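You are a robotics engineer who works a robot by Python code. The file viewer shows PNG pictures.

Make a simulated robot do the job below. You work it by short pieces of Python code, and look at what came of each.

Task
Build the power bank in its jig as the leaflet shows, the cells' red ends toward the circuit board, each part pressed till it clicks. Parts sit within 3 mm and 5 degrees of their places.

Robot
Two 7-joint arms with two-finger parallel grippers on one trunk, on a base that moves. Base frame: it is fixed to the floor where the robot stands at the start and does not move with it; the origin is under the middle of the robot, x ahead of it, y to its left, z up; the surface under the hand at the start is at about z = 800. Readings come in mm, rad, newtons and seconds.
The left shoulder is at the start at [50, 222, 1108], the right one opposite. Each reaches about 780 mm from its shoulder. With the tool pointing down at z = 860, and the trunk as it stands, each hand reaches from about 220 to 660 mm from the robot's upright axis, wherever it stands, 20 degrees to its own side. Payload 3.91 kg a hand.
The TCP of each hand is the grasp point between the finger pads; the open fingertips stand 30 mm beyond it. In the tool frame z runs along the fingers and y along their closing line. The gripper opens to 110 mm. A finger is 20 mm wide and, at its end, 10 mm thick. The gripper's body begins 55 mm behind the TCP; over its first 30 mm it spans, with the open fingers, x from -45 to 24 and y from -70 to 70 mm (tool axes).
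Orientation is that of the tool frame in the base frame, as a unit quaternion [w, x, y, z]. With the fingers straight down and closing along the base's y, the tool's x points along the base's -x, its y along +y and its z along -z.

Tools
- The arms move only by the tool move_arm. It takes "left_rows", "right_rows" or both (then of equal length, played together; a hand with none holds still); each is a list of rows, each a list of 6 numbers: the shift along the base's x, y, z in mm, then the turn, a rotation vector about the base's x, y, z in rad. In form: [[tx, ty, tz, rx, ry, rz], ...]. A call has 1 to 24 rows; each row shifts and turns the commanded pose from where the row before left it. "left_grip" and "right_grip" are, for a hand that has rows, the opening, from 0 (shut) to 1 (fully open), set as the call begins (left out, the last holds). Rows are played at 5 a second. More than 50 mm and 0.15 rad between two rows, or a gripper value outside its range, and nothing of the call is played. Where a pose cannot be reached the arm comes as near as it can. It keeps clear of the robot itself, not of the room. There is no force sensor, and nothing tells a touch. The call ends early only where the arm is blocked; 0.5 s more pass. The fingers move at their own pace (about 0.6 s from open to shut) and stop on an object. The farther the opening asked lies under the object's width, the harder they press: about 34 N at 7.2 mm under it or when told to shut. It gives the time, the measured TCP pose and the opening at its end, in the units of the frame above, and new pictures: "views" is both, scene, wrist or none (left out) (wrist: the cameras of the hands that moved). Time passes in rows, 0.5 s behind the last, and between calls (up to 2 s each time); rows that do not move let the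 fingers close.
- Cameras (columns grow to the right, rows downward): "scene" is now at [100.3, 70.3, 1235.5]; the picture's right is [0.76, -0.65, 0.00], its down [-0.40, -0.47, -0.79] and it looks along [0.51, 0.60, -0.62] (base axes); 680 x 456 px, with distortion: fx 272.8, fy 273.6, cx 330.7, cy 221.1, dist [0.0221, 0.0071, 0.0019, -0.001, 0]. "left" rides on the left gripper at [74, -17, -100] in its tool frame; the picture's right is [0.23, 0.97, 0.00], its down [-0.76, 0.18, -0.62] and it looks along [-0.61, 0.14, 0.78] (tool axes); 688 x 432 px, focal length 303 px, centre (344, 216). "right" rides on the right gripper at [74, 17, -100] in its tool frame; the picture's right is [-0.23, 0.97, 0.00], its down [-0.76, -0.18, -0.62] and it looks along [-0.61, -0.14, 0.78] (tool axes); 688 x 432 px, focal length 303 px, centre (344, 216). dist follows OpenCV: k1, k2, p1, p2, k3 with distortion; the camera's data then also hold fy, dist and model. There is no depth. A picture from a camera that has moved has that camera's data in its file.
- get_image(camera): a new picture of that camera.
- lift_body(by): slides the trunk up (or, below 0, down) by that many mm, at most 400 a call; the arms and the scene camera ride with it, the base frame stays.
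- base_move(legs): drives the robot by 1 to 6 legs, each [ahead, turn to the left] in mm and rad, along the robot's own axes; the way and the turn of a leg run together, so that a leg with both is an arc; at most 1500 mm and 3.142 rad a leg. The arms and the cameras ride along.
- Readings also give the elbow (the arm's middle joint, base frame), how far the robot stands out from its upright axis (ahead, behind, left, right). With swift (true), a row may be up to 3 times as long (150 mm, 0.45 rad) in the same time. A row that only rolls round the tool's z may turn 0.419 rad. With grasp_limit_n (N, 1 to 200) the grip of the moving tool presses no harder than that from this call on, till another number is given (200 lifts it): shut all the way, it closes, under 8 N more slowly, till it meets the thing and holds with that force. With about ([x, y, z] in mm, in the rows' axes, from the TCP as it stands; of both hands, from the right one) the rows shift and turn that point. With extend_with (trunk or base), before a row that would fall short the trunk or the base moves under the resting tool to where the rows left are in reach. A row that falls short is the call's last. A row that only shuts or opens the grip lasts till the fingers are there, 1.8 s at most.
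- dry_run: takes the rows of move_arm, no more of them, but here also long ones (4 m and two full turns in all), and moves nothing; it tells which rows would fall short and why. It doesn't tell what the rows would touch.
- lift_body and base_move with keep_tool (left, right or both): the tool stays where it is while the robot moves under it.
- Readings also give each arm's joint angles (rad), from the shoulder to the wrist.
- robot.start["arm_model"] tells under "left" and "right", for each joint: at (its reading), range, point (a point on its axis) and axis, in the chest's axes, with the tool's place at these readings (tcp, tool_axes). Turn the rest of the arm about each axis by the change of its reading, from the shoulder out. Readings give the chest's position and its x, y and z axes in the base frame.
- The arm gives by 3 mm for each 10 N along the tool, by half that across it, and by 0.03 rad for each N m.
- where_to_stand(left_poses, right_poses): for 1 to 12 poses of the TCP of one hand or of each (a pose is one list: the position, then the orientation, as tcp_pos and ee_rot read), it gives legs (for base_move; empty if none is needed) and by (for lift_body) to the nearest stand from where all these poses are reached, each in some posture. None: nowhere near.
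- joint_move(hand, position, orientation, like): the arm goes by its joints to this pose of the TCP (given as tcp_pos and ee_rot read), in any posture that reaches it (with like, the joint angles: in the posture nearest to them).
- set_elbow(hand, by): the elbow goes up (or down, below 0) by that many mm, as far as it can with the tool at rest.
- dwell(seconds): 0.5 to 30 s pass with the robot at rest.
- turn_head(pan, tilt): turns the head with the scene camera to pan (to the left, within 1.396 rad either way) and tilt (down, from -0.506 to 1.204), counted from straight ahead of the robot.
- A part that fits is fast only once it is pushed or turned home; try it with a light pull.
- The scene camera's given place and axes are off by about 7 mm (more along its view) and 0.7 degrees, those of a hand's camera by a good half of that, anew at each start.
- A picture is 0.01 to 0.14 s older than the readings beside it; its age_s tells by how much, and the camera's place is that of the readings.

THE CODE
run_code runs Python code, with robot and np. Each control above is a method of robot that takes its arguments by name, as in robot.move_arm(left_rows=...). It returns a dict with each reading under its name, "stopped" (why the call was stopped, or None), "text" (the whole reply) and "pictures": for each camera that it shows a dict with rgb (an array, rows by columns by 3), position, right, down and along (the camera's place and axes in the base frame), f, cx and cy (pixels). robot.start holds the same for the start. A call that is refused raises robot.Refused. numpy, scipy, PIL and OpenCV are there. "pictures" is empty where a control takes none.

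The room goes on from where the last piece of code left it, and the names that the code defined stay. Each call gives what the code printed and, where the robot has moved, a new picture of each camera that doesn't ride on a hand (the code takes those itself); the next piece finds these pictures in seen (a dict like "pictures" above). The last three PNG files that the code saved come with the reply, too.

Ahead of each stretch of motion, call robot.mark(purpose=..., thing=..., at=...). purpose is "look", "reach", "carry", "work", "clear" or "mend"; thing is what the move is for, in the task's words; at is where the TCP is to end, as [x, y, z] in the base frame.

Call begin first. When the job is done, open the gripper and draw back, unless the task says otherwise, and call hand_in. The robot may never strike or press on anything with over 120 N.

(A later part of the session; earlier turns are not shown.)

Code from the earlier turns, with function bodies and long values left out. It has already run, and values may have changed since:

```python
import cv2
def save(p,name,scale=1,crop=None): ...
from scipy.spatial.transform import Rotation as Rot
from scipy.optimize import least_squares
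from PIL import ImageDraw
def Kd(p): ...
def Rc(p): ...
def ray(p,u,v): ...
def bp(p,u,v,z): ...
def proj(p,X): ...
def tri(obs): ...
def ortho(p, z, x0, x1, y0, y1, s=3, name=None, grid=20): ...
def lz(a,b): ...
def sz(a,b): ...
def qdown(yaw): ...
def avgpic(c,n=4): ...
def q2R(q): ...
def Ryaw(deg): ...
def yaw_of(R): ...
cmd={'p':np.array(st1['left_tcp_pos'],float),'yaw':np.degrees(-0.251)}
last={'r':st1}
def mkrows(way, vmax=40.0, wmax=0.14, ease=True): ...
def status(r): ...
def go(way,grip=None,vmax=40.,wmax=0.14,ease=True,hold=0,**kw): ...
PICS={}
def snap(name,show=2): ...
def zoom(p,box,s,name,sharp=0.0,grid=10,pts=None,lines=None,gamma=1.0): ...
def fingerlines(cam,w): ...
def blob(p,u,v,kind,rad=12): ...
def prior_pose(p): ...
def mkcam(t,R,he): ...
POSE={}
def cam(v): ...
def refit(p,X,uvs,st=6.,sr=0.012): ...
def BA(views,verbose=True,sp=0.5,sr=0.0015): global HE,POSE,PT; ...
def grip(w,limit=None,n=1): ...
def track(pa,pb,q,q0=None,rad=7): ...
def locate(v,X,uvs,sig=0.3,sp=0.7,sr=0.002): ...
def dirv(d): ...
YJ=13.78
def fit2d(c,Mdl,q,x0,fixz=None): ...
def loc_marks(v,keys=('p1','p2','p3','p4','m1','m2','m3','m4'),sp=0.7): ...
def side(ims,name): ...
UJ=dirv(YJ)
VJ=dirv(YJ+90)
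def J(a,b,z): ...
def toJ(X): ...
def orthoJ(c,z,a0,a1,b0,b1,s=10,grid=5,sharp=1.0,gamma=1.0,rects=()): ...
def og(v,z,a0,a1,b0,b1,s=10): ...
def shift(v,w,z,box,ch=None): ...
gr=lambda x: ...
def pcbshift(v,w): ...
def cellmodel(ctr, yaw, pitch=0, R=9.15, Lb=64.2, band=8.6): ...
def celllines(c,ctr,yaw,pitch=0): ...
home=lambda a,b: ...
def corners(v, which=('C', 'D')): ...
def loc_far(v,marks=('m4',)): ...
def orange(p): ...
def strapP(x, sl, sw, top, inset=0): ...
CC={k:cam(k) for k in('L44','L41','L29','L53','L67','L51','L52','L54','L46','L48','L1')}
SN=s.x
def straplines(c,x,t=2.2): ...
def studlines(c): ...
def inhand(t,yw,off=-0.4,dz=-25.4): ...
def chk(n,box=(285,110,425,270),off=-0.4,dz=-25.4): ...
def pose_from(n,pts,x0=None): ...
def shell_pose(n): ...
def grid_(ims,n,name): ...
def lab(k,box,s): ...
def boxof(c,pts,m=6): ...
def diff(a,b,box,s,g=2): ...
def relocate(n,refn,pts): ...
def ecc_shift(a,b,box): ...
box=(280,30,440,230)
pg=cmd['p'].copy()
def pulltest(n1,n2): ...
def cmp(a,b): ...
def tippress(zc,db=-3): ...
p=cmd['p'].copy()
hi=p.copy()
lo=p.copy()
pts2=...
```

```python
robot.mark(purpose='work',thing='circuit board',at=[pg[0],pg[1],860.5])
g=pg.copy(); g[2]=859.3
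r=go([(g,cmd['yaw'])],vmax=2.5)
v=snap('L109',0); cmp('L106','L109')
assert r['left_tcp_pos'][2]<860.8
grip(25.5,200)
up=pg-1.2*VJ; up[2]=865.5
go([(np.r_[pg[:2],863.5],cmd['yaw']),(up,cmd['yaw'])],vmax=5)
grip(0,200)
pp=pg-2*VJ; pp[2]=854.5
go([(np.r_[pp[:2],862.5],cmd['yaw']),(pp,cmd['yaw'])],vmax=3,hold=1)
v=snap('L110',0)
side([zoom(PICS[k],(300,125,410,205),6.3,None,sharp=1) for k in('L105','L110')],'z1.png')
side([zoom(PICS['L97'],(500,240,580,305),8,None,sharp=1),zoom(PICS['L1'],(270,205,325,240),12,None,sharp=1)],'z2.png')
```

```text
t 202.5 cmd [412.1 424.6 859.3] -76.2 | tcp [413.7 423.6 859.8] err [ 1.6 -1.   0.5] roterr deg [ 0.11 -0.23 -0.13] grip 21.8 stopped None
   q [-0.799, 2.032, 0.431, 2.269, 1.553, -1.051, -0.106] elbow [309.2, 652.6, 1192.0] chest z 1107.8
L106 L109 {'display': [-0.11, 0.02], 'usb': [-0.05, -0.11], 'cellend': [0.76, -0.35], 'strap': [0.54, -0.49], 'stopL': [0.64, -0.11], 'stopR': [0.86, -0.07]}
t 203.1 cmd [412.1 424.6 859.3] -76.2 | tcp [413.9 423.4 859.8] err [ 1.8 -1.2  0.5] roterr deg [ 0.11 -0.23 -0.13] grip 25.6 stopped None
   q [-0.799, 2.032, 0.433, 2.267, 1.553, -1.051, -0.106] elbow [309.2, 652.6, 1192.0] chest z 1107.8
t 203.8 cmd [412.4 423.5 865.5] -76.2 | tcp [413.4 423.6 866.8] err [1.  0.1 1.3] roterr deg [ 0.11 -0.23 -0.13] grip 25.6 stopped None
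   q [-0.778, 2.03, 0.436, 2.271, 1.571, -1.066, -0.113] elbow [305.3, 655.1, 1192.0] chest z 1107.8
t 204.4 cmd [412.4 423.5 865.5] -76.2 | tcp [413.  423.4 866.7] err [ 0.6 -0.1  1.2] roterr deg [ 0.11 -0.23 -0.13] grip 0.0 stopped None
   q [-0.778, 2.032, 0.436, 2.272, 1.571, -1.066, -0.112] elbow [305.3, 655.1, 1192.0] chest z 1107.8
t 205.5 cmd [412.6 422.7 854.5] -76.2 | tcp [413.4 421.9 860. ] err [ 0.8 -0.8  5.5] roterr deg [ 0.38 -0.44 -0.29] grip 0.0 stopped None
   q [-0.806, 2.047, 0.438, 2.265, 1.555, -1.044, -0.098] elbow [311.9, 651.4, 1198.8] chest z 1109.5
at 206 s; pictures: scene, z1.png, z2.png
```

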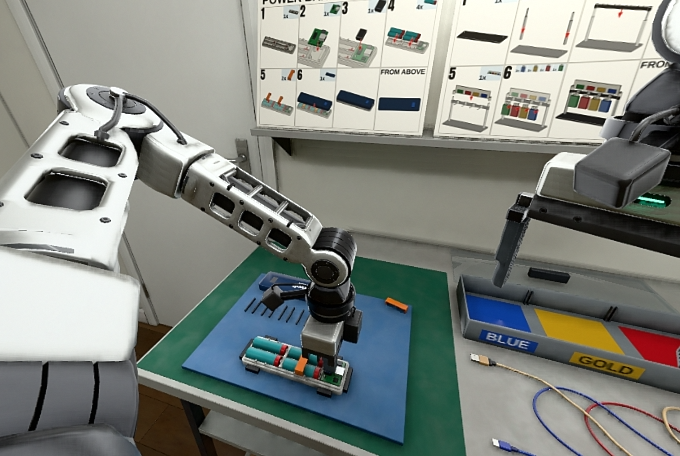

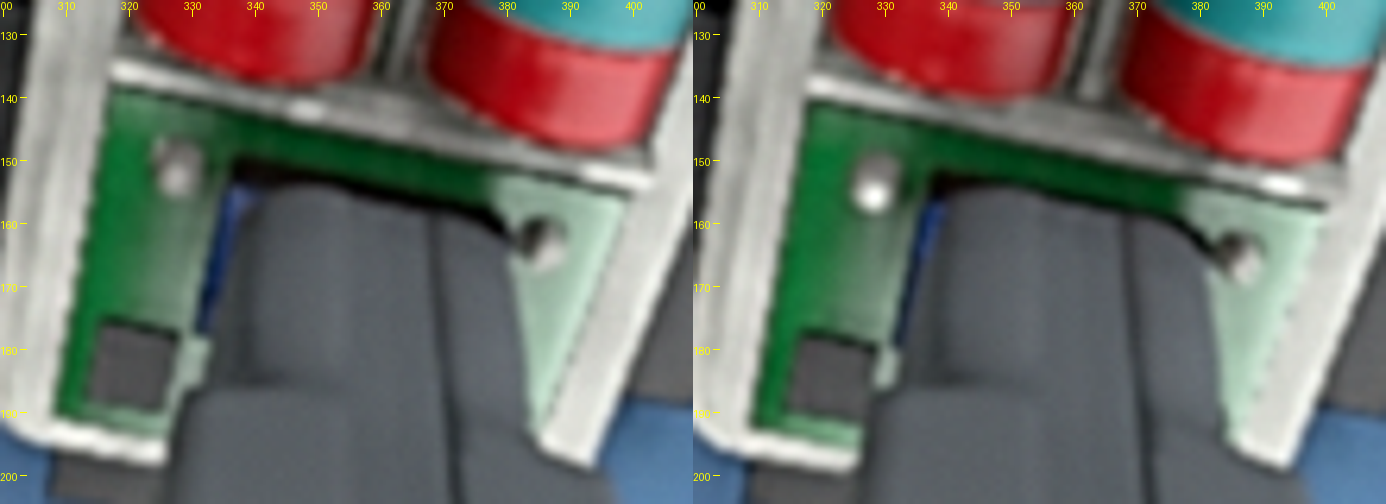

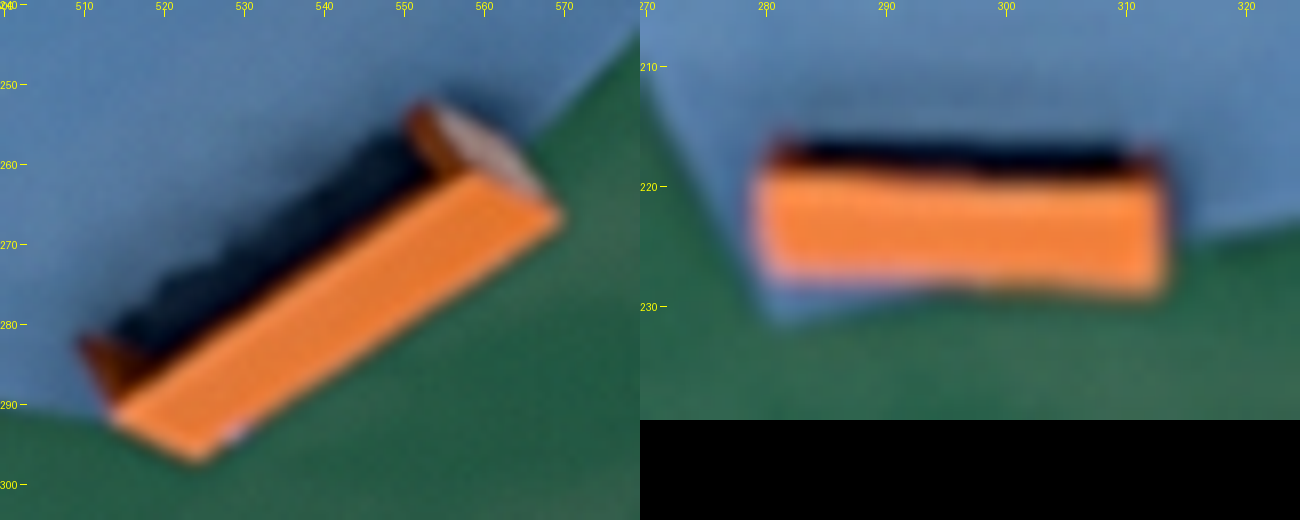

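```python
POSE['L97']=prior_pose(PICS['L97']); CC['L97']=cam('L97')
obs=[('L97',(1,1,1),(558.8,260.8)),('L97',(1,-1,1),(570,266.7)),('L97',(-1,-1,1),(524,297.3)),('L97',(-1,1,1),(513,291.3)),
('L1',(-1,1,1),(279.3,218.7)),('L1',(1,1,1),(313.2,219.7)),('L1',(1,-1,1),(313,229.2)),('L1',(-1,-1,1),(279.3,227.3)),
('L51',(1,1,1),(85.8,231)),('L51',(1,-1,1),(84.8,245.3))]
full=lambda x:np.r_[x[0],x[1],820.4,x[2],47,14,11]
s=least_squares(lambda x:np.concatenate([proj(CC[k],strapP(full(x),*m))[0]-q for k,m,q in obs]),[640,385,90],loss='soft_l1')
SF=full(s.x); print(SF.round(2),toJ(SF[:3]).round(2),s.fun.round(1))
p0=cmd['p'].copy(); hv=np.array([SF[0]-0.6,SF[1]-0.3,859.]); yw=SF[3]-90
mid=(p0+hv)/2; mid[2]=890
way=[(np.r_[p0[:2],872],cmd['yaw']),(mid,(cmd['yaw']+yw)/2),(hv+[0,0,14],yw-1),(hv,yw)]
rows,_=mkrows(way); print(len(rows)); print(robot.dry_run(left_rows=rows)['text'][:600])
print(last['r']['right_tcp_pos'])
```

```text
[620.08 381.09 820.4   86.96  47.    14.    11.  ] [190.52 -95.18 820.4 ] [ 0.2 -0.8  0.1 -0.8  0.  -1.1  0.3 -0.1  0.4  0.4 -0.5  0.5  0.  -1.5
  1.3 -0.7 -1.5  0.6 -1.2 -0.1]
14
left hand would fall short: row 14 (row 14: joint 1, 2 at its end (1 is at the shoulder); short by 5.0 mm and 0.0 rad; another posture of the arm reaches the last pose; with extend_with the robot looks for a place from which the rows are in reach)
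[430.8, 177.5, 1095.7]
at 206 s; pictures: scene
```

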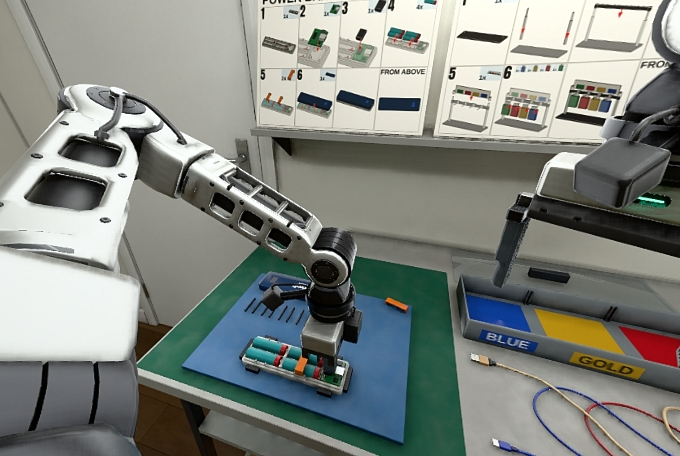

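```python
AM=robot.start['arm_model']['left']
print({k:(v if k!='joints' else None) for k,v in AM.items()} if isinstance(AM,dict) else AM)
if isinstance(AM,dict) and 'joints' in AM:
    for j in AM['joints']: print(j)
r=last['r']; print({k:v for k,v in r.items() if k not in('pictures','text')})
```

```text
{'at': [-0.06231, 2.00678, 0.36408, 2.12913, 2.09125, -1.57132, 0.65328], 'range': [[-1.15192, 2.96706], [-0.40143, 2.56563], [-2.56563, 2.56563], [0.03491, 2.51327], [-2.86234, 2.86234], [-2.00713, 2.00713], [-3.00197, 3.00197]], 'point': [[50.0, 157.8, 0.0], [50.0, 222.2, 0.0], [52.3, 303.2, 37.6], [76.9, 489.0, 130.7], [160.6, 446.8, 140.7], [316.1, 327.7, 140.8], [316.1, 327.7, 85.8]], 'axis': [[0.0, -1.0, 0.0], [0.9981, 0.0, -0.0623], [-0.0263, -0.9065, -0.4215], [0.3026, 0.3946, -0.8676], [-0.7941, 0.6077, -0.0006], [-0.6077, -0.7941, 0.0], [0.0, 0.0, 1.0]], 'slides': [False, False, False, False, False, False, False], 'tcp': [316.1, 327.7, -49.2], 'tool_axes': [[-1.0, 0.0, 0.0], [0.0, 1.0, 0.0], [0.0, 0.0, -1.0]]}
{'stopped': None, 'time_s': 205.5, 'left_tcp_pos': [413.4, 421.9, 860.0], 'left_ee_rot': [0.001, 0.619, 0.785, 0.005], 'left_grip_width': 0.0, 'left_joint angles': [-0.806, 2.047, 0.438, 2.265, 1.555, -1.044, -0.098], 'left_elbow': [311.9, 651.4, 1198.8], 'right_tcp_pos': [430.8, 177.5, 1095.7], 'right_ee_rot': [0.001, 0.125, 0.992, 0.001], 'right_grip_width': 110.0, 'right_joint angles': [1.965, 0.051, -1.475, 1.365, -1.203, 1.756, -1.775], 'right_elbow': [291.9, -69.8, 1226.3], "left joints allow a turn about the tool's z of": [2.793, -2.967], 'trunk travel left (down, up)': [-350.0, 132.0], 'robot x, y, heading': [28.9, 223.2, -0.251], 'stands out': [444.0, 293.0, 556.0, 293.0], 'chest position': [30.5, 221.7, 1109.5], 'chest axes': [[0.969, -0.247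, 0.0011], [0.247, 0.969, 0.0006], [-0.0012, -0.0003, 1.0]], 'head pan, tilt': [0.801, 0.471]}
at 206 s; pictures: none, as the robot has not moved
```

```python
A0=np.array(AM['at']);AP=np.array(AM['point']);AX=np.array(AM['axis']);RG=np.array(AM['range'])
def fk(q,r=None):
    r=r or last['r']
    R=np.eye(3); t=np.zeros(3); el=None
    for i in range(7):
        Ri=Rot.from_rotvec(AX[i]/np.linalg.norm(AX[i])*(q[i]-A0[i])).as_matrix(); ti=AP[i]-Ri@AP[i]
        t=R@ti+t; R=R@Ri
        if i==2: el=R@AP[3]+t
    C=np.array(r['chest axes']).T; cp=np.array(r['chest position'])
    return C@(R@np.array(AM['tcp'])+t)+cp, C@R@np.array(AM['tool_axes']).T, C@el+cp
q0=np.array(last['r']['left_joint angles']); print(fk(q0)[0].round(1),fk(q0)[2].round(1))
def ik(p,yaw,ez,qi):
    Rt=Ryaw(yaw).as_matrix()
    def f(q):
        t,R,e=fk(q); return np.r_[t-p,200*Rot.from_matrix(R@Rt.T).as_rotvec(),0.3*(e[2]-ez)]
    s=least_squares(f,qi); return s.x,np.abs(s.fun).max()
for ez in(1180,1140,1100,1060,1020,980):
    q,e=ik(np.r_[SF[:2],845.6],SF[3]-90,ez,np.array([-0.9,1.8,0.5,1.6,1.4,-1.2,1.0])); print(ez,q.round(2),round(e,2),'margin',np.minimum(q-RG[:,0],RG[:,1]-q).min().round(2),fk(q)[2].round(0))
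for zmid in(880,900,930):
    mid[2]=zmid
    way=[(np.r_[p0[:2],872],cmd['yaw']),(mid,(cmd['yaw']+yw)/2),(hv+[0,0,14],yw-1),(hv,yw),(np.r_[hv[:2],845.6],yw)]
    rows,_=mkrows(way); print(zmid,len(rows),robot.dry_run(left_rows=rows)['text'][:300])
```

```text
[413.8 421.6 861.1] [ 310.9  648.4 1196.6]
1180 [-1.23  2.55  0.65  1.28  2.13 -1.01  0.58] 0.0 margin -0.08 [ 409.  515. 1180.]
1140 [-1.4   2.43  1.    1.28  1.85 -1.18  0.67] 0.0 margin -0.25 [ 406.  544. 1140.]
1100 [-1.6   2.37  1.35  1.28  1.62 -1.34  0.7 ] 0.0 margin -0.44 [ 401.  557. 1100.]
1060 [-1.81  2.36  1.71  1.28  1.42 -1.5   0.69] 0.0 margin -0.66 [ 395.  560. 1060.]
1020 [-2.01  2.41  2.06  1.28  1.21 -1.65  0.65] 0.0 margin -0.86 [ 388.  552. 1020.]
980 [-2.18  2.51  2.4   1.28  0.97 -1.8   0.57] 0.0 margin -1.03 [380. 532. 980.]
880 14 left hand would fall short: row 14 (row 14: joint 1, 2 at its end (1 is at the shoulder); short by 17.0 mm and 0.0 rad; another posture of the arm reaches the last pose; with extend_with the robot looks for a place from which the rows are in reach)
900 14 left hand would fall short: row 14 (row 14: joint 1, 2 at its end (1 is at the shoulder); short by 17.0 mm and 0.0 rad; another posture of the arm reaches the last pose; with extend_with the robot looks for a place from which the rows are in reach)
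930 14 left hand would fall short: row 14 (row 14: joint 1, 2 at its end (1 is at the shoulder); short by 17.0 mm and 0.0 rad; another posture of the arm reaches the last pose; with extend_with the robot looks for a place from which the rows are in reach)
at 206 s; pictures: scene
```

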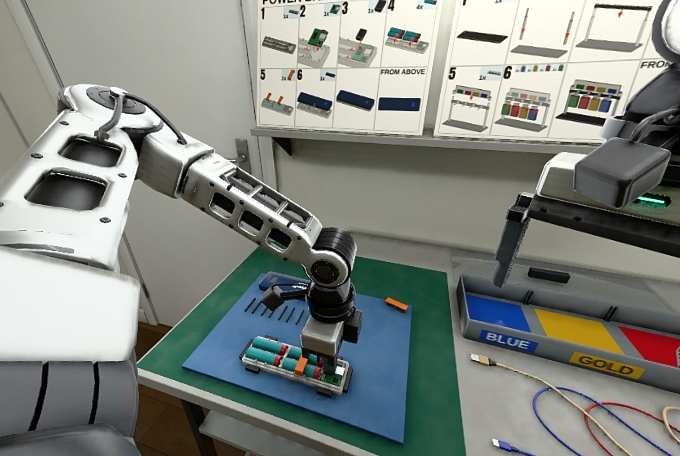

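```python
import copy
def best(p,yaw,dz,qi=np.array([-0.9,1.8,0.5,1.6,1.4,-1.2,1.0])):
    r=dict(last['r']); r['chest position']=[*r['chest position'][:2],1108+dz]
    Rt=Ryaw(yaw).as_matrix(); out=[]
    for ez in np.arange(950,1260,10)+dz:
        def f(q):
            t,R,e=fk(q,r); return np.r_[t-p,200*Rot.from_matrix(R@Rt.T).as_rotvec(),0.3*(e[2]-ez)]
        s=least_squares(f,qi); q=s.x
        if np.abs(s.fun).max()<0.5: out.append((np.minimum(q-RG[:,0],RG[:,1]-q).min().round(2),ez,q.round(2)))
    return max(out,key=lambda o:o[0]) if out else None
for dz in(0,-30,-50,-70,-90):
    print(dz,'strap',best(np.r_[SF[:2],845.6],SF[3]-90,dz))
print('hover high',best(np.r_[SF[:2],925],SF[3]-90,0))
for dz in(0,-60):
    print(dz,'seat',best(J(0,113,857),YJ-90,dz))
    print(dz,'lid pick',best(J(166,127,850),YJ+90,dz,np.array([-0.7,1.5,0.5,1.6,1.4,-1.5,2.0])))
    print(dz,'lid place',best(J(0,59,860),YJ-90,dz))
```

```text
0 strap (np.float64(-0.04), np.int64(1190), array([-1.19,  2.6 ,  0.54,  1.28,  2.24, -0.96,  0.54]))
-30 strap (np.float64(0.01), np.int64(1170), array([-1.14,  2.56,  0.6 ,  1.3 ,  2.19, -1.05,  0.56]))
-50 strap (np.float64(0.02), np.int64(1150), array([-1.13,  2.51,  0.69,  1.31,  2.12, -1.13,  0.59]))
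-70 strap (np.float64(0.05), np.int64(1140), array([-1.09,  2.51,  0.69,  1.31,  2.14, -1.16,  0.59]))
-90 strap (np.float64(0.07), np.int64(1120), array([-1.08,  2.48,  0.77,  1.31,  2.09, -1.24,  0.6 ]))
hover high (np.float64(0.07), np.int64(1210), array([-1.09,  2.5 ,  0.73,  1.31,  2.12, -1.2 ,  0.6 ]))
0 seat (np.float64(0.24), np.int64(1000), array([-0.58,  1.13,  0.56,  2.27,  1.25, -1.76, -0.65]))
0 lid pick (np.float64(0.61), np.int64(1090), array([ 1.3 ,  1.38, -1.47,  1.55,  1.52, -1.4 ,  2.22]))
0 lid place (np.float64(0.22), np.int64(1000), array([-0.17,  1.2 ,  0.12,  2.29,  1.25, -1.77, -0.44]))
-60 seat (np.float64(0.21), np.int64(990), array([-0.79,  1.28,  0.91,  2.3 ,  1.48, -1.78, -0.58]))
-60 lid pick (np.float64(0.56), np.int64(1140), array([-0.59,  1.98,  0.23,  1.57,  1.94, -1.19,  2.16]))
-60 lid place (np.float64(0.2), np.int64(990), array([-0.09,  1.37,  0.2 ,  2.32,  1.49, -1.79, -0.37]))
at 206 s; pictures: none, as the robot has not moved
```

```python
p0=cmd['p'].copy(); hv=np.array([SF[0]-0.6,SF[1]-0.3,911.]); yw=SF[3]-90
robot.mark(purpose='clear',thing='circuit board',at=[p0[0],p0[1],872])
go([(np.r_[p0[:2],870],cmd['yaw'])],vmax=10)
mid=(p0+hv)/2; mid[2]=905
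way=[(mid,(cmd['yaw']+yw)/2),(hv,yw)]
rows,_=mkrows(way+[(hv-[0,0,16],yw)]); txt=robot.dry_run(left_rows=rows)['text']; print(txt[:300])
assert 'fall short' not in txt or 'no row' in txt.lower()
robot.mark(purpose='reach',thing='strap',at=[hv[0],hv[1],845.6])
go(way,grip=60,grasp_limit_n=200)
v=snap('L111',0)
r=robot.lift_body(by=-50); last['r']=r; cmd['p']=cmd['p']-[0,0,50]; status(r)
v=snap('L112',2)
```

```text
t 206.5 cmd [412.6 422.7 870. ] -76.2 | tcp [413.3 422.8 870.5] err [0.7 0.1 0.5] roterr deg [ 0.02 -0.16 -0.13] grip 0.0 stopped None
   q [-0.771, 2.021, 0.452, 2.274, 1.585, -1.087, -0.117] elbow [304.5, 654.6, 1194.0] chest z 1108.1
every row is in reach
t 208.9 cmd [619.5 380.8 911. ] -3.0 | tcp [620.1 380.6 912.8] err [ 0.6 -0.2  1.8] roterr deg [0.01 0.23 0.06] grip 60.1 stopped None
   q [-1.087, 2.527, 0.67, 1.309, 2.157, -1.15, 0.579] elbow [393.5, 526.0, 1212.1] chest z 1108.2
t 210.1 cmd [619.5 380.8 861. ] -3.0 | tcp [620.8 381.6 862.7] err [1.3 0.8 1.7] roterr deg [ 0.    0.11 -0.17] grip 60.1 stopped None
   q [-1.096, 2.52, 0.684, 1.307, 2.143, -1.152, 0.581] elbow [397.9, 526.7, 1161.8] chest z 1059.3
at 210 s; pictures: scene, L112.png
```

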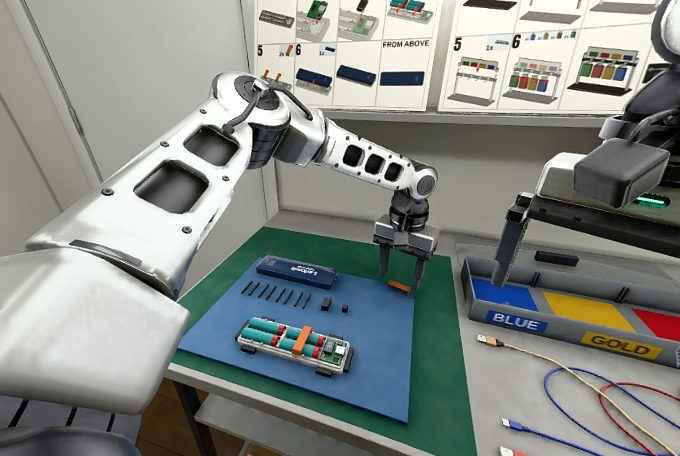

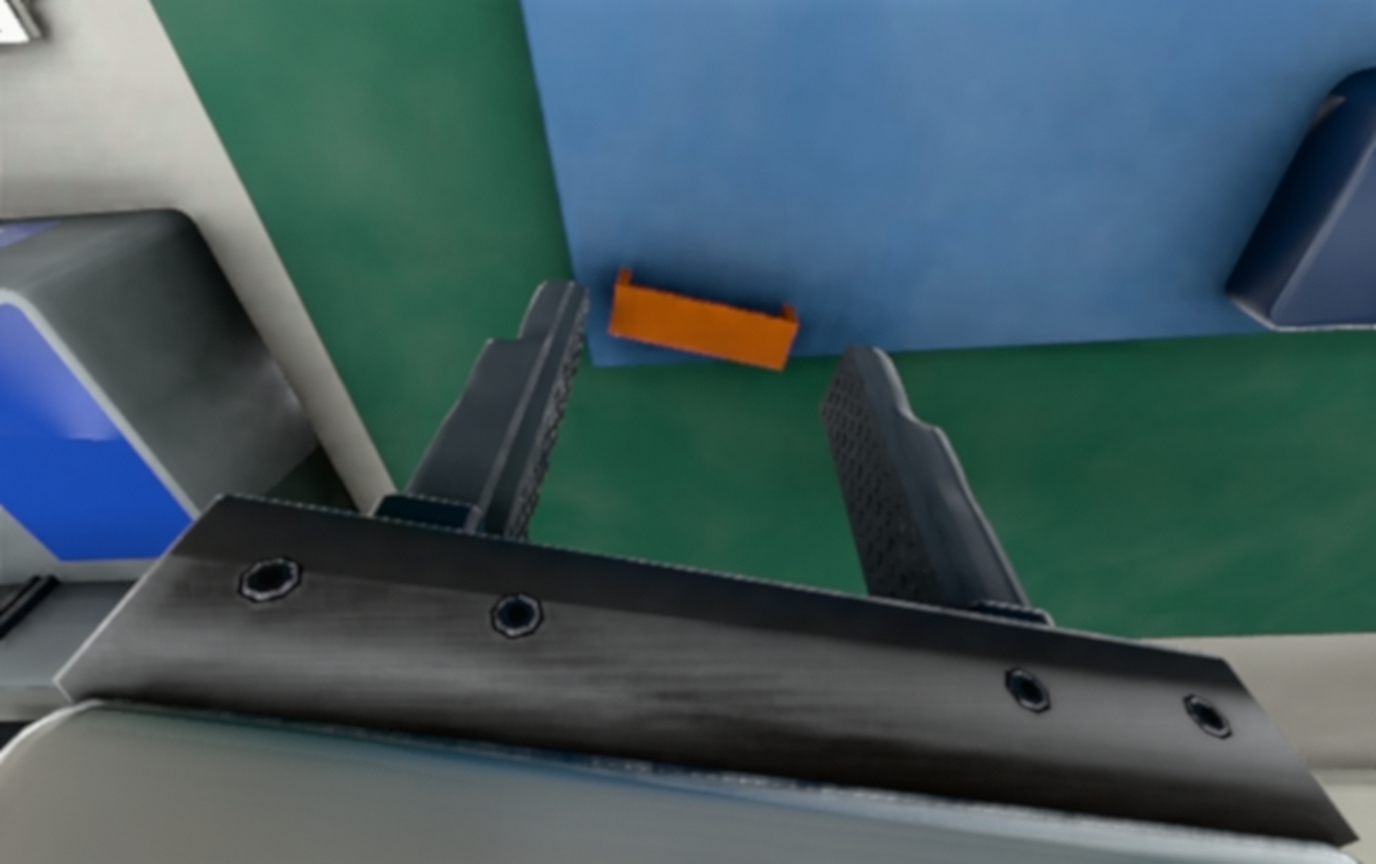

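```python
def strapfit(n,x0,fixz=820.4):
    # fit the silhouette's top face by its four edges (orange-ness gradient)
    c=cam(n); a=c['rgb'].astype(np.float32); og=cv2.GaussianBlur(a[...,0]-a[...,2],(0,0),0.7)
    from scipy.ndimage import map_coordinates as mc
    x=np.array(x0,float)
    for it in range(3):
        P=[];Q=[];N=[]
        for (m0,m1) in[((1,1),(1,-1)),((1,-1),(-1,-1)),((-1,-1),(-1,1))]:
            for t in np.linspace(.2,.8,7):
                f=lambda x,t=t,m0=m0,m1=m1:(1-t)*strapP(x,*m0,1)+t*strapP(x,*m1,1)
                q=proj(c,f(x))[0]; e=proj(c,strapP(x,*m1,1))[0]-proj(c,strapP(x,*m0,1))[0]; nn=np.array([e[1],-e[0]])/np.linalg.norm(e)
                if nn@(q-proj(c,x[:3])[0])<0: nn=-nn
                ss=np.arange(-5,5.01,.1); pr=mc(og,[q[1]+ss*nn[1],q[0]+ss*nn[0]],order=1); h=(pr[:10].mean()+pr[-10:].mean())/2
                k=np.argmin(np.abs(pr-h)); P.append(f);Q.append(q+ss[k]*nn);N.append(nn)
        g=lambda y:np.r_[y[0],y[1],x[2],y[2],y[3],x[5],x[6]]
        s=least_squares(lambda y:[(proj(c,f(g(y)))[0]-q)@nn for f,q,nn in zip(P,Q,N)],[x[0],x[1],x[3],x[4]],loss='soft_l1',f_scale=.3); x=g(s.x)
    print(n,x.round(2),'rms',np.sqrt((s.fun**2).mean()).round(2)); return x
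POSE['L112']=prior_pose(PICS['L112']); t,R=POSE['L112']; print(t,yaw_of(R))
xa=strapfit('L85',SN); print('first strap rel',(xa[:2]-POSE['L85'][0][:2]).round(2),POSE['L85'][0][2])
xa=strapfit('L86',SN); print('first strap rel gripped',(xa[:2]-POSE['L86'][0][:2]).round(2),POSE['L86'][0][2])
xf=strapfit('L112',SF); print('rel',(xf[:2]-t[:2]).round(2))
zoom(cam('L112'),(280,120,430,210),8,'z1.png',sharp=1,lines=straplines(cam('L112'),xf))
```

```text
[621.24398772 381.75589334 862.89470566] -3.2033709134379933
L85 [368.72 411.54 820.25  97.58  47.    13.94  11.68] rms 0.16
first strap rel [-0.53 -1.  ] 859.5031571969473
L86 [368.25 411.78 820.25  97.22  46.31  13.94  11.68] rms 0.16
first strap rel gripped [-0.07 -0.  ] 845.8776531492988
L112 [622.06 379.96 820.4   86.84  46.73  14.    11.  ] rms 0.18
rel [ 0.82 -1.79]
at 210 s; pictures: z1.png
```

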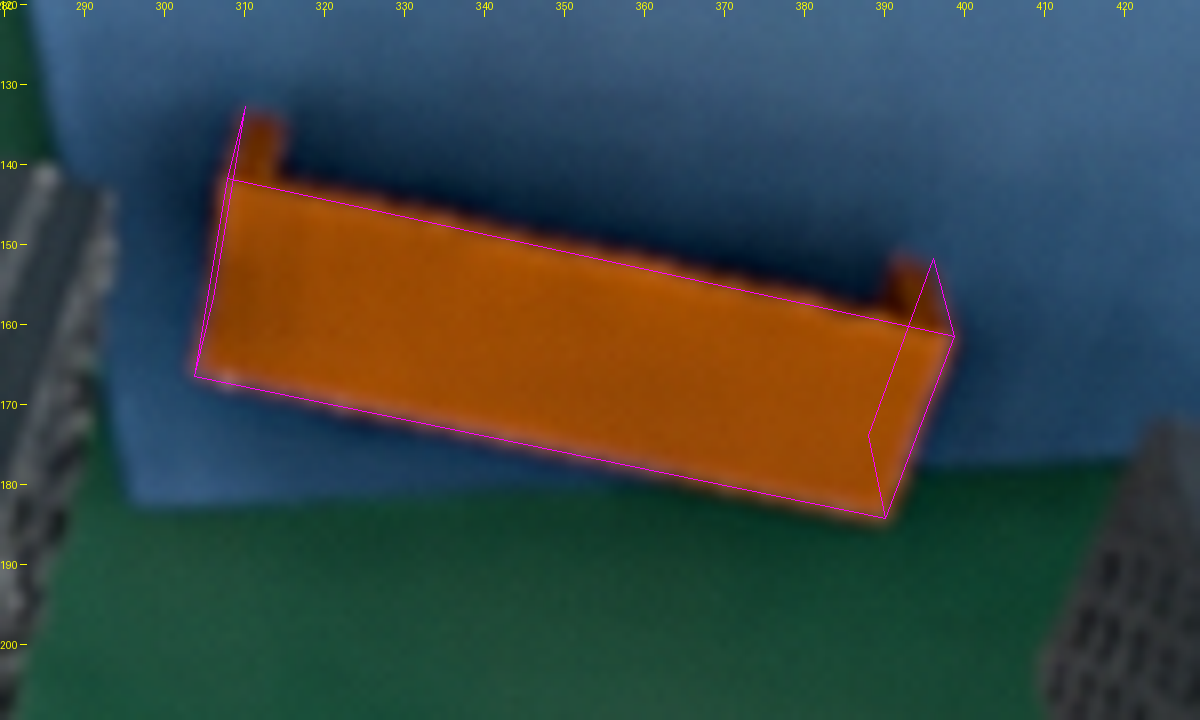

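```python
p=cmd['p']+[0.8,-1.7,-17.0]
rows,_=mkrows([(p,cmd['yaw'])],vmax=9); txt=robot.dry_run(left_rows=rows)['text']; print(txt[:200]); assert 'every row' in txt
go([(p,cmd['yaw'])],vmax=9,grip=54)
r=grip(0,20)
v=snap('L113',0); POSE['L113']=prior_pose(v); t,R=POSE['L113']
xg=strapfit('L113',xf); print(t,'rel',(xg[:2]-t[:2]).round(2),yaw_of(R))
side([zoom(PICS[k],(280,125,430,215),4.6,None,sharp=1) for k in('L86','L113')],'z1.png')
```

```text
every row is in reach
t 210.8 cmd [620.3 379.1 844. ] -3.0 | tcp [620.9 380.4 846. ] err [0.6 1.3 2. ] roterr deg [ 0.    0.11 -0.17] grip 54.4 stopped None
   q [-1.133, 2.527, 0.681, 1.304, 2.135, -1.117, 0.585] elbow [401.2, 522.4, 1147.9] chest z 1059.3
t 211.7 cmd [620.3 379.1 844. ] -3.0 | tcp [620.9 380.5 846.3] err [0.6 1.4 2.3] roterr deg [ 0.    0.11 -0.17] grip 46.8 stopped None
   q [-1.133, 2.527, 0.681, 1.304, 2.135, -1.117, 0.585] elbow [399.0, 523.5, 1151.7] chest z 1059.2
L113 [622.93 380.1  820.4   85.4   46.61  14.    11.  ] rms 0.14
[621.51421031 379.9809349  845.14342946] rel [1.41 0.12] -3.21402601316198
at 212 s; pictures: scene, z1.png
```

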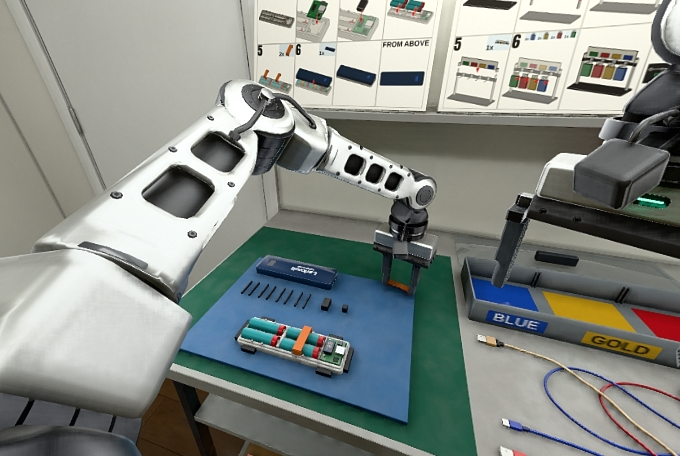

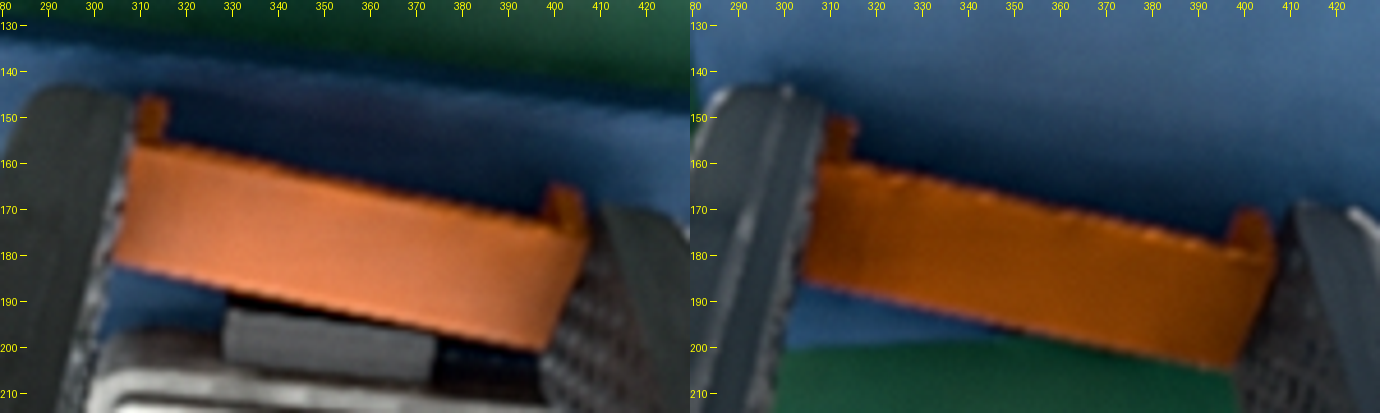

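```python
assert 45<last['r']['left_grip_width']<48
p0=cmd['p'].copy(); tg=J(-0.2,115.0,866)+np.array([-0.6,-0.4,-0.5])
mid=(p0+tg)/2; mid[2]=890
way=[(p0+[-3,2,24],cmd['yaw']-1),(mid,(cmd['yaw']+YJ-90)/2),(tg+[0,0,11],YJ-89),(tg,YJ-90)]
rows,_=mkrows(way+[(tg-[0,0,17],YJ-90)]); txt=robot.dry_run(left_rows=rows)['text']; print(txt[:300]); assert 'every row' in txt
robot.mark(purpose='carry',thing='strap',at=[tg[0],tg[1],857])
go(way)
v=snap('L114',2)
loc_far('L114',marks=()); c=cam('L114'); t,R=POSE['L114']; yw=yaw_of(R)
zoom(c,(280,50,430,230),6,'z1.png',sharp=1,lines=straplines(c,inhand(t,yw,1.5,-24.9))+studlines(c))
```

```text
every row is in reach
t 214.8 cmd [384.2 539.4 865.5] -76.2 | tcp [386.2 540.  865.4] err [ 2.   0.6 -0.1] roterr deg [0.   0.   0.03] grip 46.8 stopped None
   q [-0.588, 1.213, 0.759, 2.299, 1.436, -1.868, -0.599] elbow [166.7, 711.1, 971.5] chest z 1056.5
21.26 144.9 -20.21 144.96
L114 tcp [385.72 540.19 865.46] -cmd [ 1.53  0.79 -0.04] roterr [-0.03 -0.03  0.01] shift [-0.66  0.74 -0.26] rms 0.04
[[0.0, -0.1], [-0.0, 0.0]] [7.9000e-01 1.1516e+02 8.6546e+02]
at 215 s; pictures: scene, L114.png, z1.png
```

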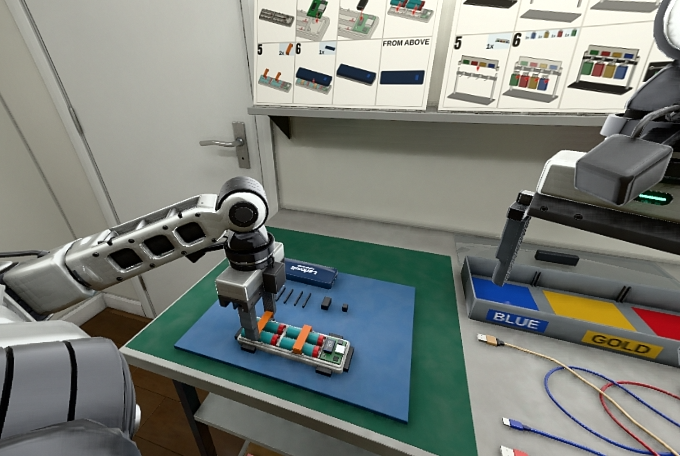

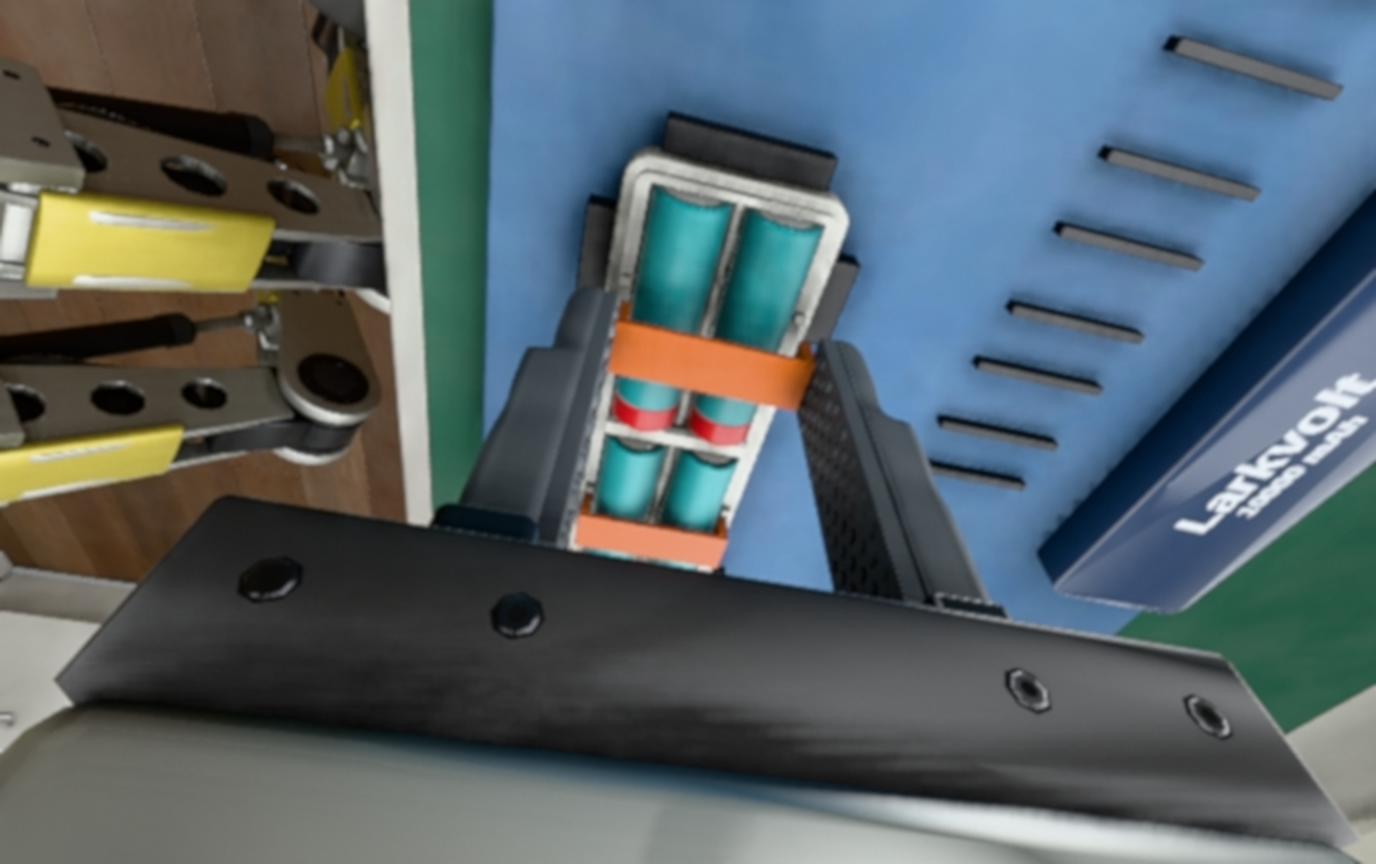

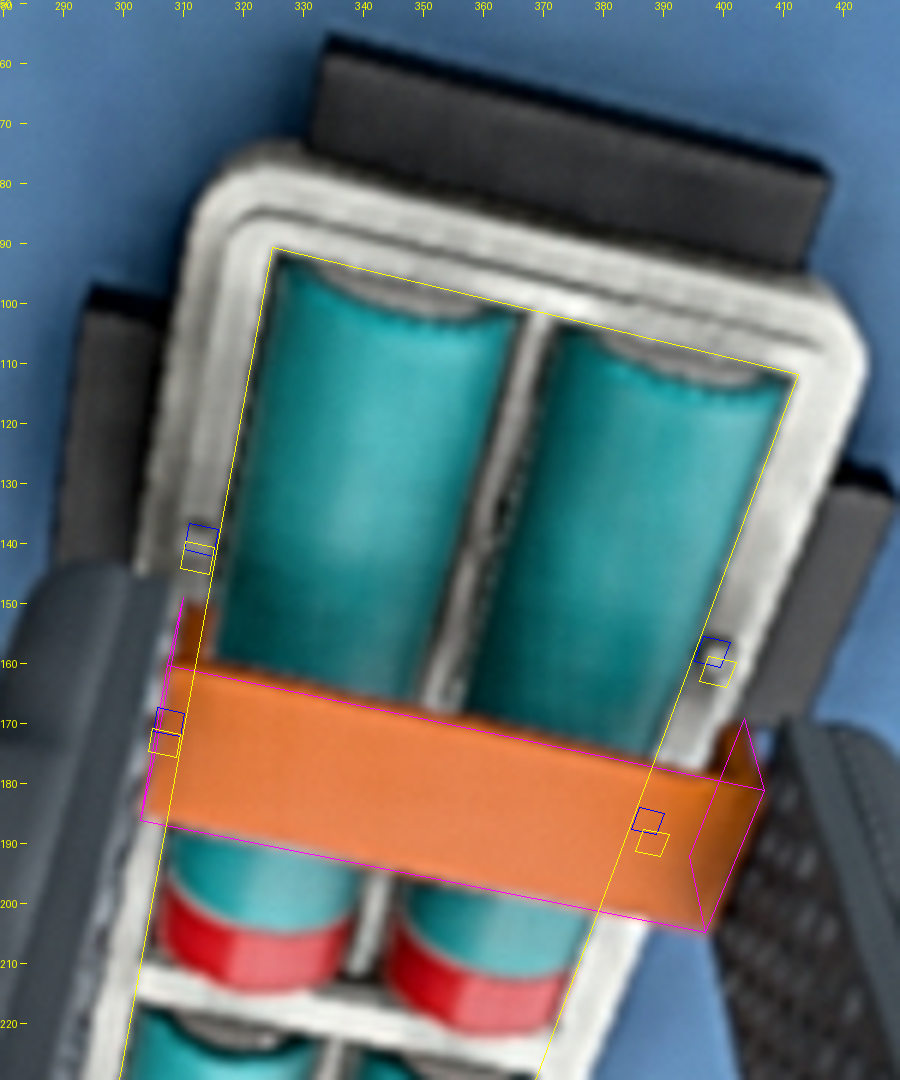

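```python
p=cmd['p']-0.8*UJ-0.4*VJ; q=p.copy(); q[2]=862.5; p[2]=857.6
go([(q,cmd['yaw']),(p,cmd['yaw'])],vmax=3)
v=snap('L115',0)
loc_far('L115',marks=()); c=cam('L115'); t,R=POSE['L115']; yw=yaw_of(R)
zoom(c,(280,70,430,230),6,'z1.png',sharp=1,lines=straplines(c,inhand(t,yw,1.5,-24.9))+studlines(c))
```

```text
t 215.6 cmd [383.5 538.8 857.6] -76.2 | tcp [384.2 539.4 857. ] err [ 0.7  0.6 -0.6] roterr deg [0.   0.   0.19] grip 46.8 stopped None
   q [-0.67, 1.229, 0.796, 2.304, 1.433, -1.817, -0.592] elbow [163.8, 713.9, 977.4] chest z 1056.0
21.06 145.84 -20.41 145.98
L115 tcp [384.51 539.28 857.77] -cmd [1.   0.46 0.17] roterr [ 0.02 -0.02  0.16] shift [-0.25 -0.11 -0.12] rms 0.1
[[-0.0, -0.1], [-0.0, 0.1]] [-6.0000e-01  1.1456e+02  8.5777e+02]
at 216 s; pictures: scene, z1.png
```

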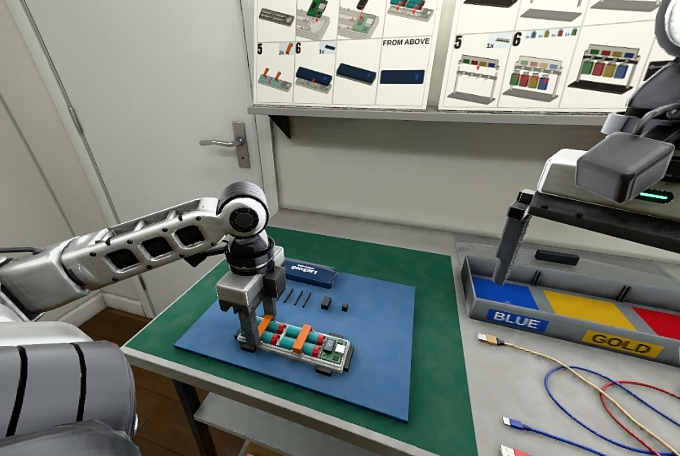

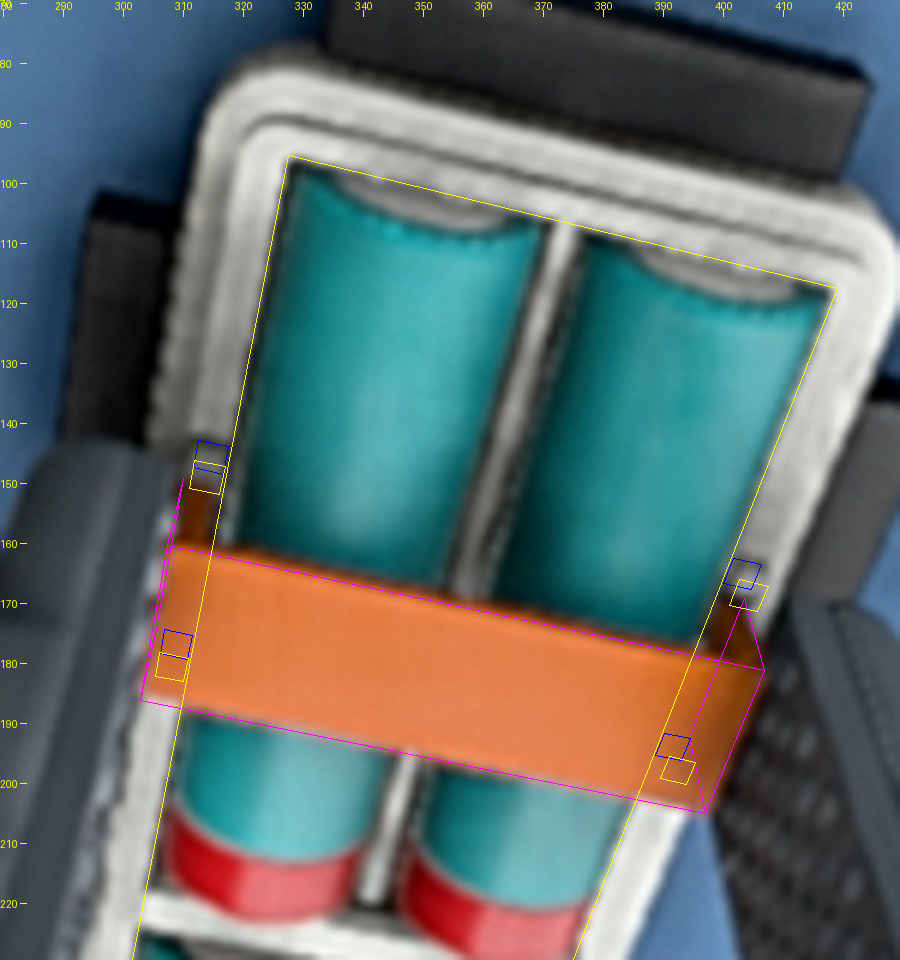

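```python
p=cmd['p']+0.4*UJ; q=p.copy(); q[2]=856.8; p[2]=849.8
robot.mark(purpose='work',thing='strap',at=[p[0],p[1],856.5])
go([(q,cmd['yaw']),(p,cmd['yaw'])],vmax=2.2,hold=1,grasp_limit_n=35,grip=0)
v=snap('L116',0); loc_far('L116',marks=())
p=p.copy(); p[2]=858.6
go([(p,cmd['yaw'])],vmax=2.5)
v=snap('L117',0)
R2={'strap':(300,156,320,192),'cornerL':(310,76,340,104),'cornerR':(405,100,434,126),'cellend':(310,200,380,232),'stopL':(288,96,306,114),'stopEnd':(408,74,430,92),'rail':(545,68,570,88)}
cmp('L116','L117')
bx=(280,60,440,240)
side([zoom(PICS['L116'],bx,3,None,sharp=1),zoom(PICS['L117'],bx,3,None,sharp=1),diff('L116','L117',bx,3)],'z1.png')
```

```text
t 216.7 cmd [383.9 538.9 849.8] -76.2 | tcp [385.4 537.9 856.3] err [ 1.5 -1.   6.5] roterr deg [ 0.02 -0.16  0.03] grip 46.4 stopped None
   q [-0.67, 1.23, 0.785, 2.299, 1.426, -1.808, -0.595] elbow [164.9, 713.1, 980.7] chest z 1055.6
21.15 144.89 -20.39 145.1
L116 tcp [384.91 539.25 856.2 ] -cmd [1.01 0.34 6.4 ] roterr [ 0.04 -0.09  0.1 ] shift [-0.45  0.7  -0.34] rms 0.14
[[0.0, -0.2], [-0.0, 0.2]] [-2.1000e-01  1.1444e+02  8.5620e+02]
t 217.9 cmd [383.9 538.9 858.6] -76.2 | tcp [385.1 539.4 857. ] err [ 1.2  0.5 -1.6] roterr deg [0.23 0.11 0.03] grip 46.4 stopped None
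   q [-0.665, 1.23, 0.792, 2.304, 1.433, -1.822, -0.592] elbow [166.2, 713.0, 978.7] chest z 1055.7
L116 L117 {'strap': [-0.01, 0.08], 'cornerL': [0.37, -0.3], 'cornerR': [0.43, 0.21], 'cellend': [-0.03, -0.34], 'stopL': [1.29, -0.06], 'stopEnd': [-0.75, 0.14], 'rail': [-3.1, 0.38]}
at 218 s; pictures: scene, z1.png
```

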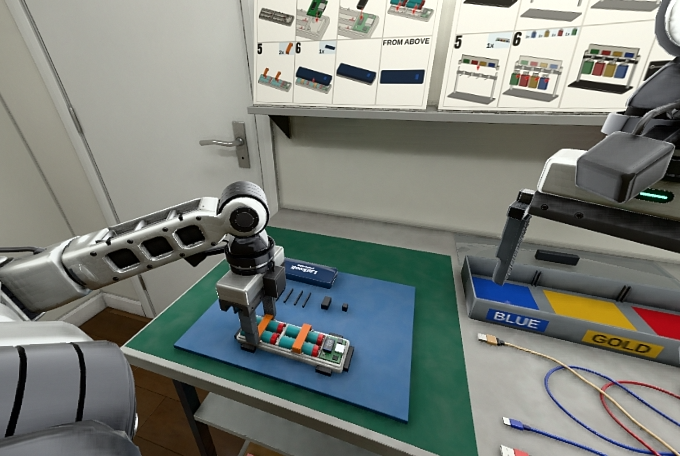

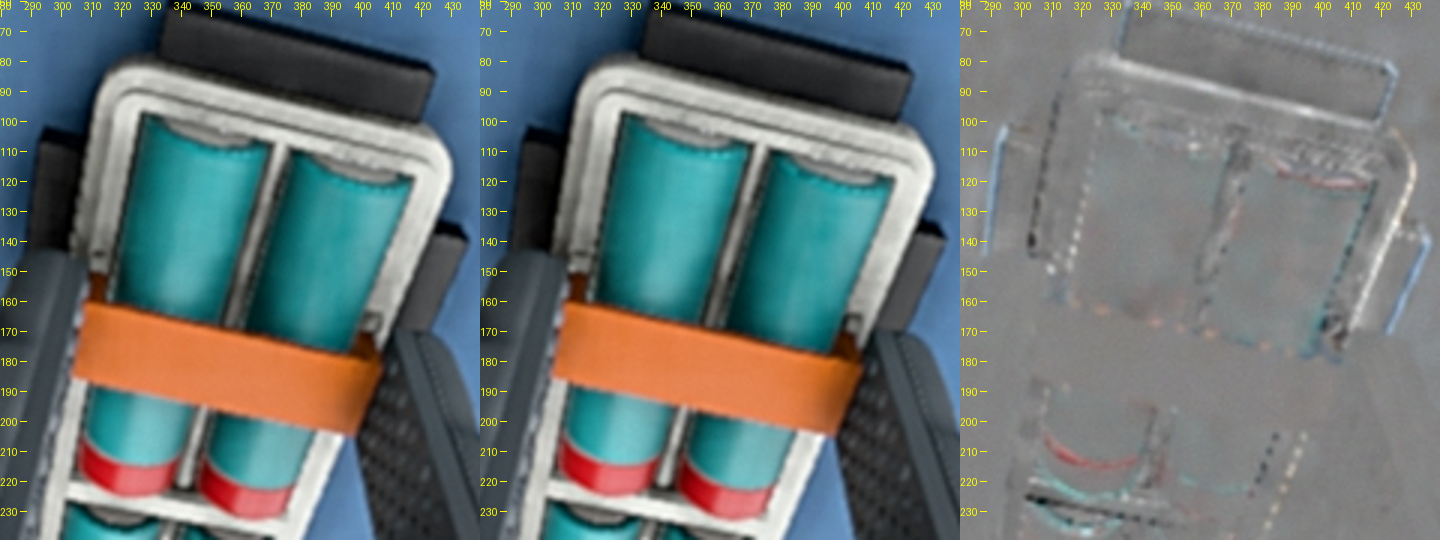

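```python
p=cmd['p'].copy(); p[2]=855.8
go([(p,cmd['yaw'])],vmax=2)
robot.mark(purpose='clear',thing='strap',at=[p[0],p[1],872])
grip(54,200)
v=snap('L118',0); cmp('L116','L118')
POSE['L111']=prior_pose(PICS['L111']); POSE['L77']=prior_pose(PICS['L77']); POSE['L78']=prior_pose(PICS['L78'])
ims=[]
for k in('L1','L51','L66','L71','L77','L41','L111','L97'):
    im=orthoJ(cam(k),826,125,210,20,235,s=3.2,grid=10,sharp=1,gamma=0.7); ImageDraw.Draw(im).text((30,20),k,fill=(255,0,0)); ims.append(im)
grid_(ims,2,'z1.png')
S4=avgpic('scene',8); zoom(S4,(245,245,350,300),12,'z2.png',sharp=1.2,gamma=0.6)
```

```text
t 218.5 cmd [383.9 538.9 855.8] -76.2 | tcp [385.4 539.4 857. ] err [1.5 0.5 1.2] roterr deg [0.   0.   0.19] grip 46.4 stopped None
   q [-0.667, 1.229, 0.787, 2.302, 1.428, -1.813, -0.593] elbow [166.2, 713.0, 978.7] chest z 1055.8
t 219.2 cmd [383.9 538.9 855.8] -76.2 | tcp [385.5 539.4 857. ] err [1.6 0.5 1.2] roterr deg [0.   0.   0.19] grip 54.3 stopped None
   q [-0.667, 1.23, 0.785, 2.3, 1.429, -1.813, -0.593] elbow [166.2, 713.0, 978.7] chest z 1055.8
L116 L118 {'strap': [-0.83, -0.68], 'cornerL': [0.19, -0.3], 'cornerR': [-0.14, -0.33], 'cellend': [-0.0, -0.55], 'stopL': [-0.15, -0.39], 'stopEnd': [-0.35, -0.33], 'rail': [-0.54, -0.32]}
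at 219 s; pictures: scene, z1.png, z2.png
```

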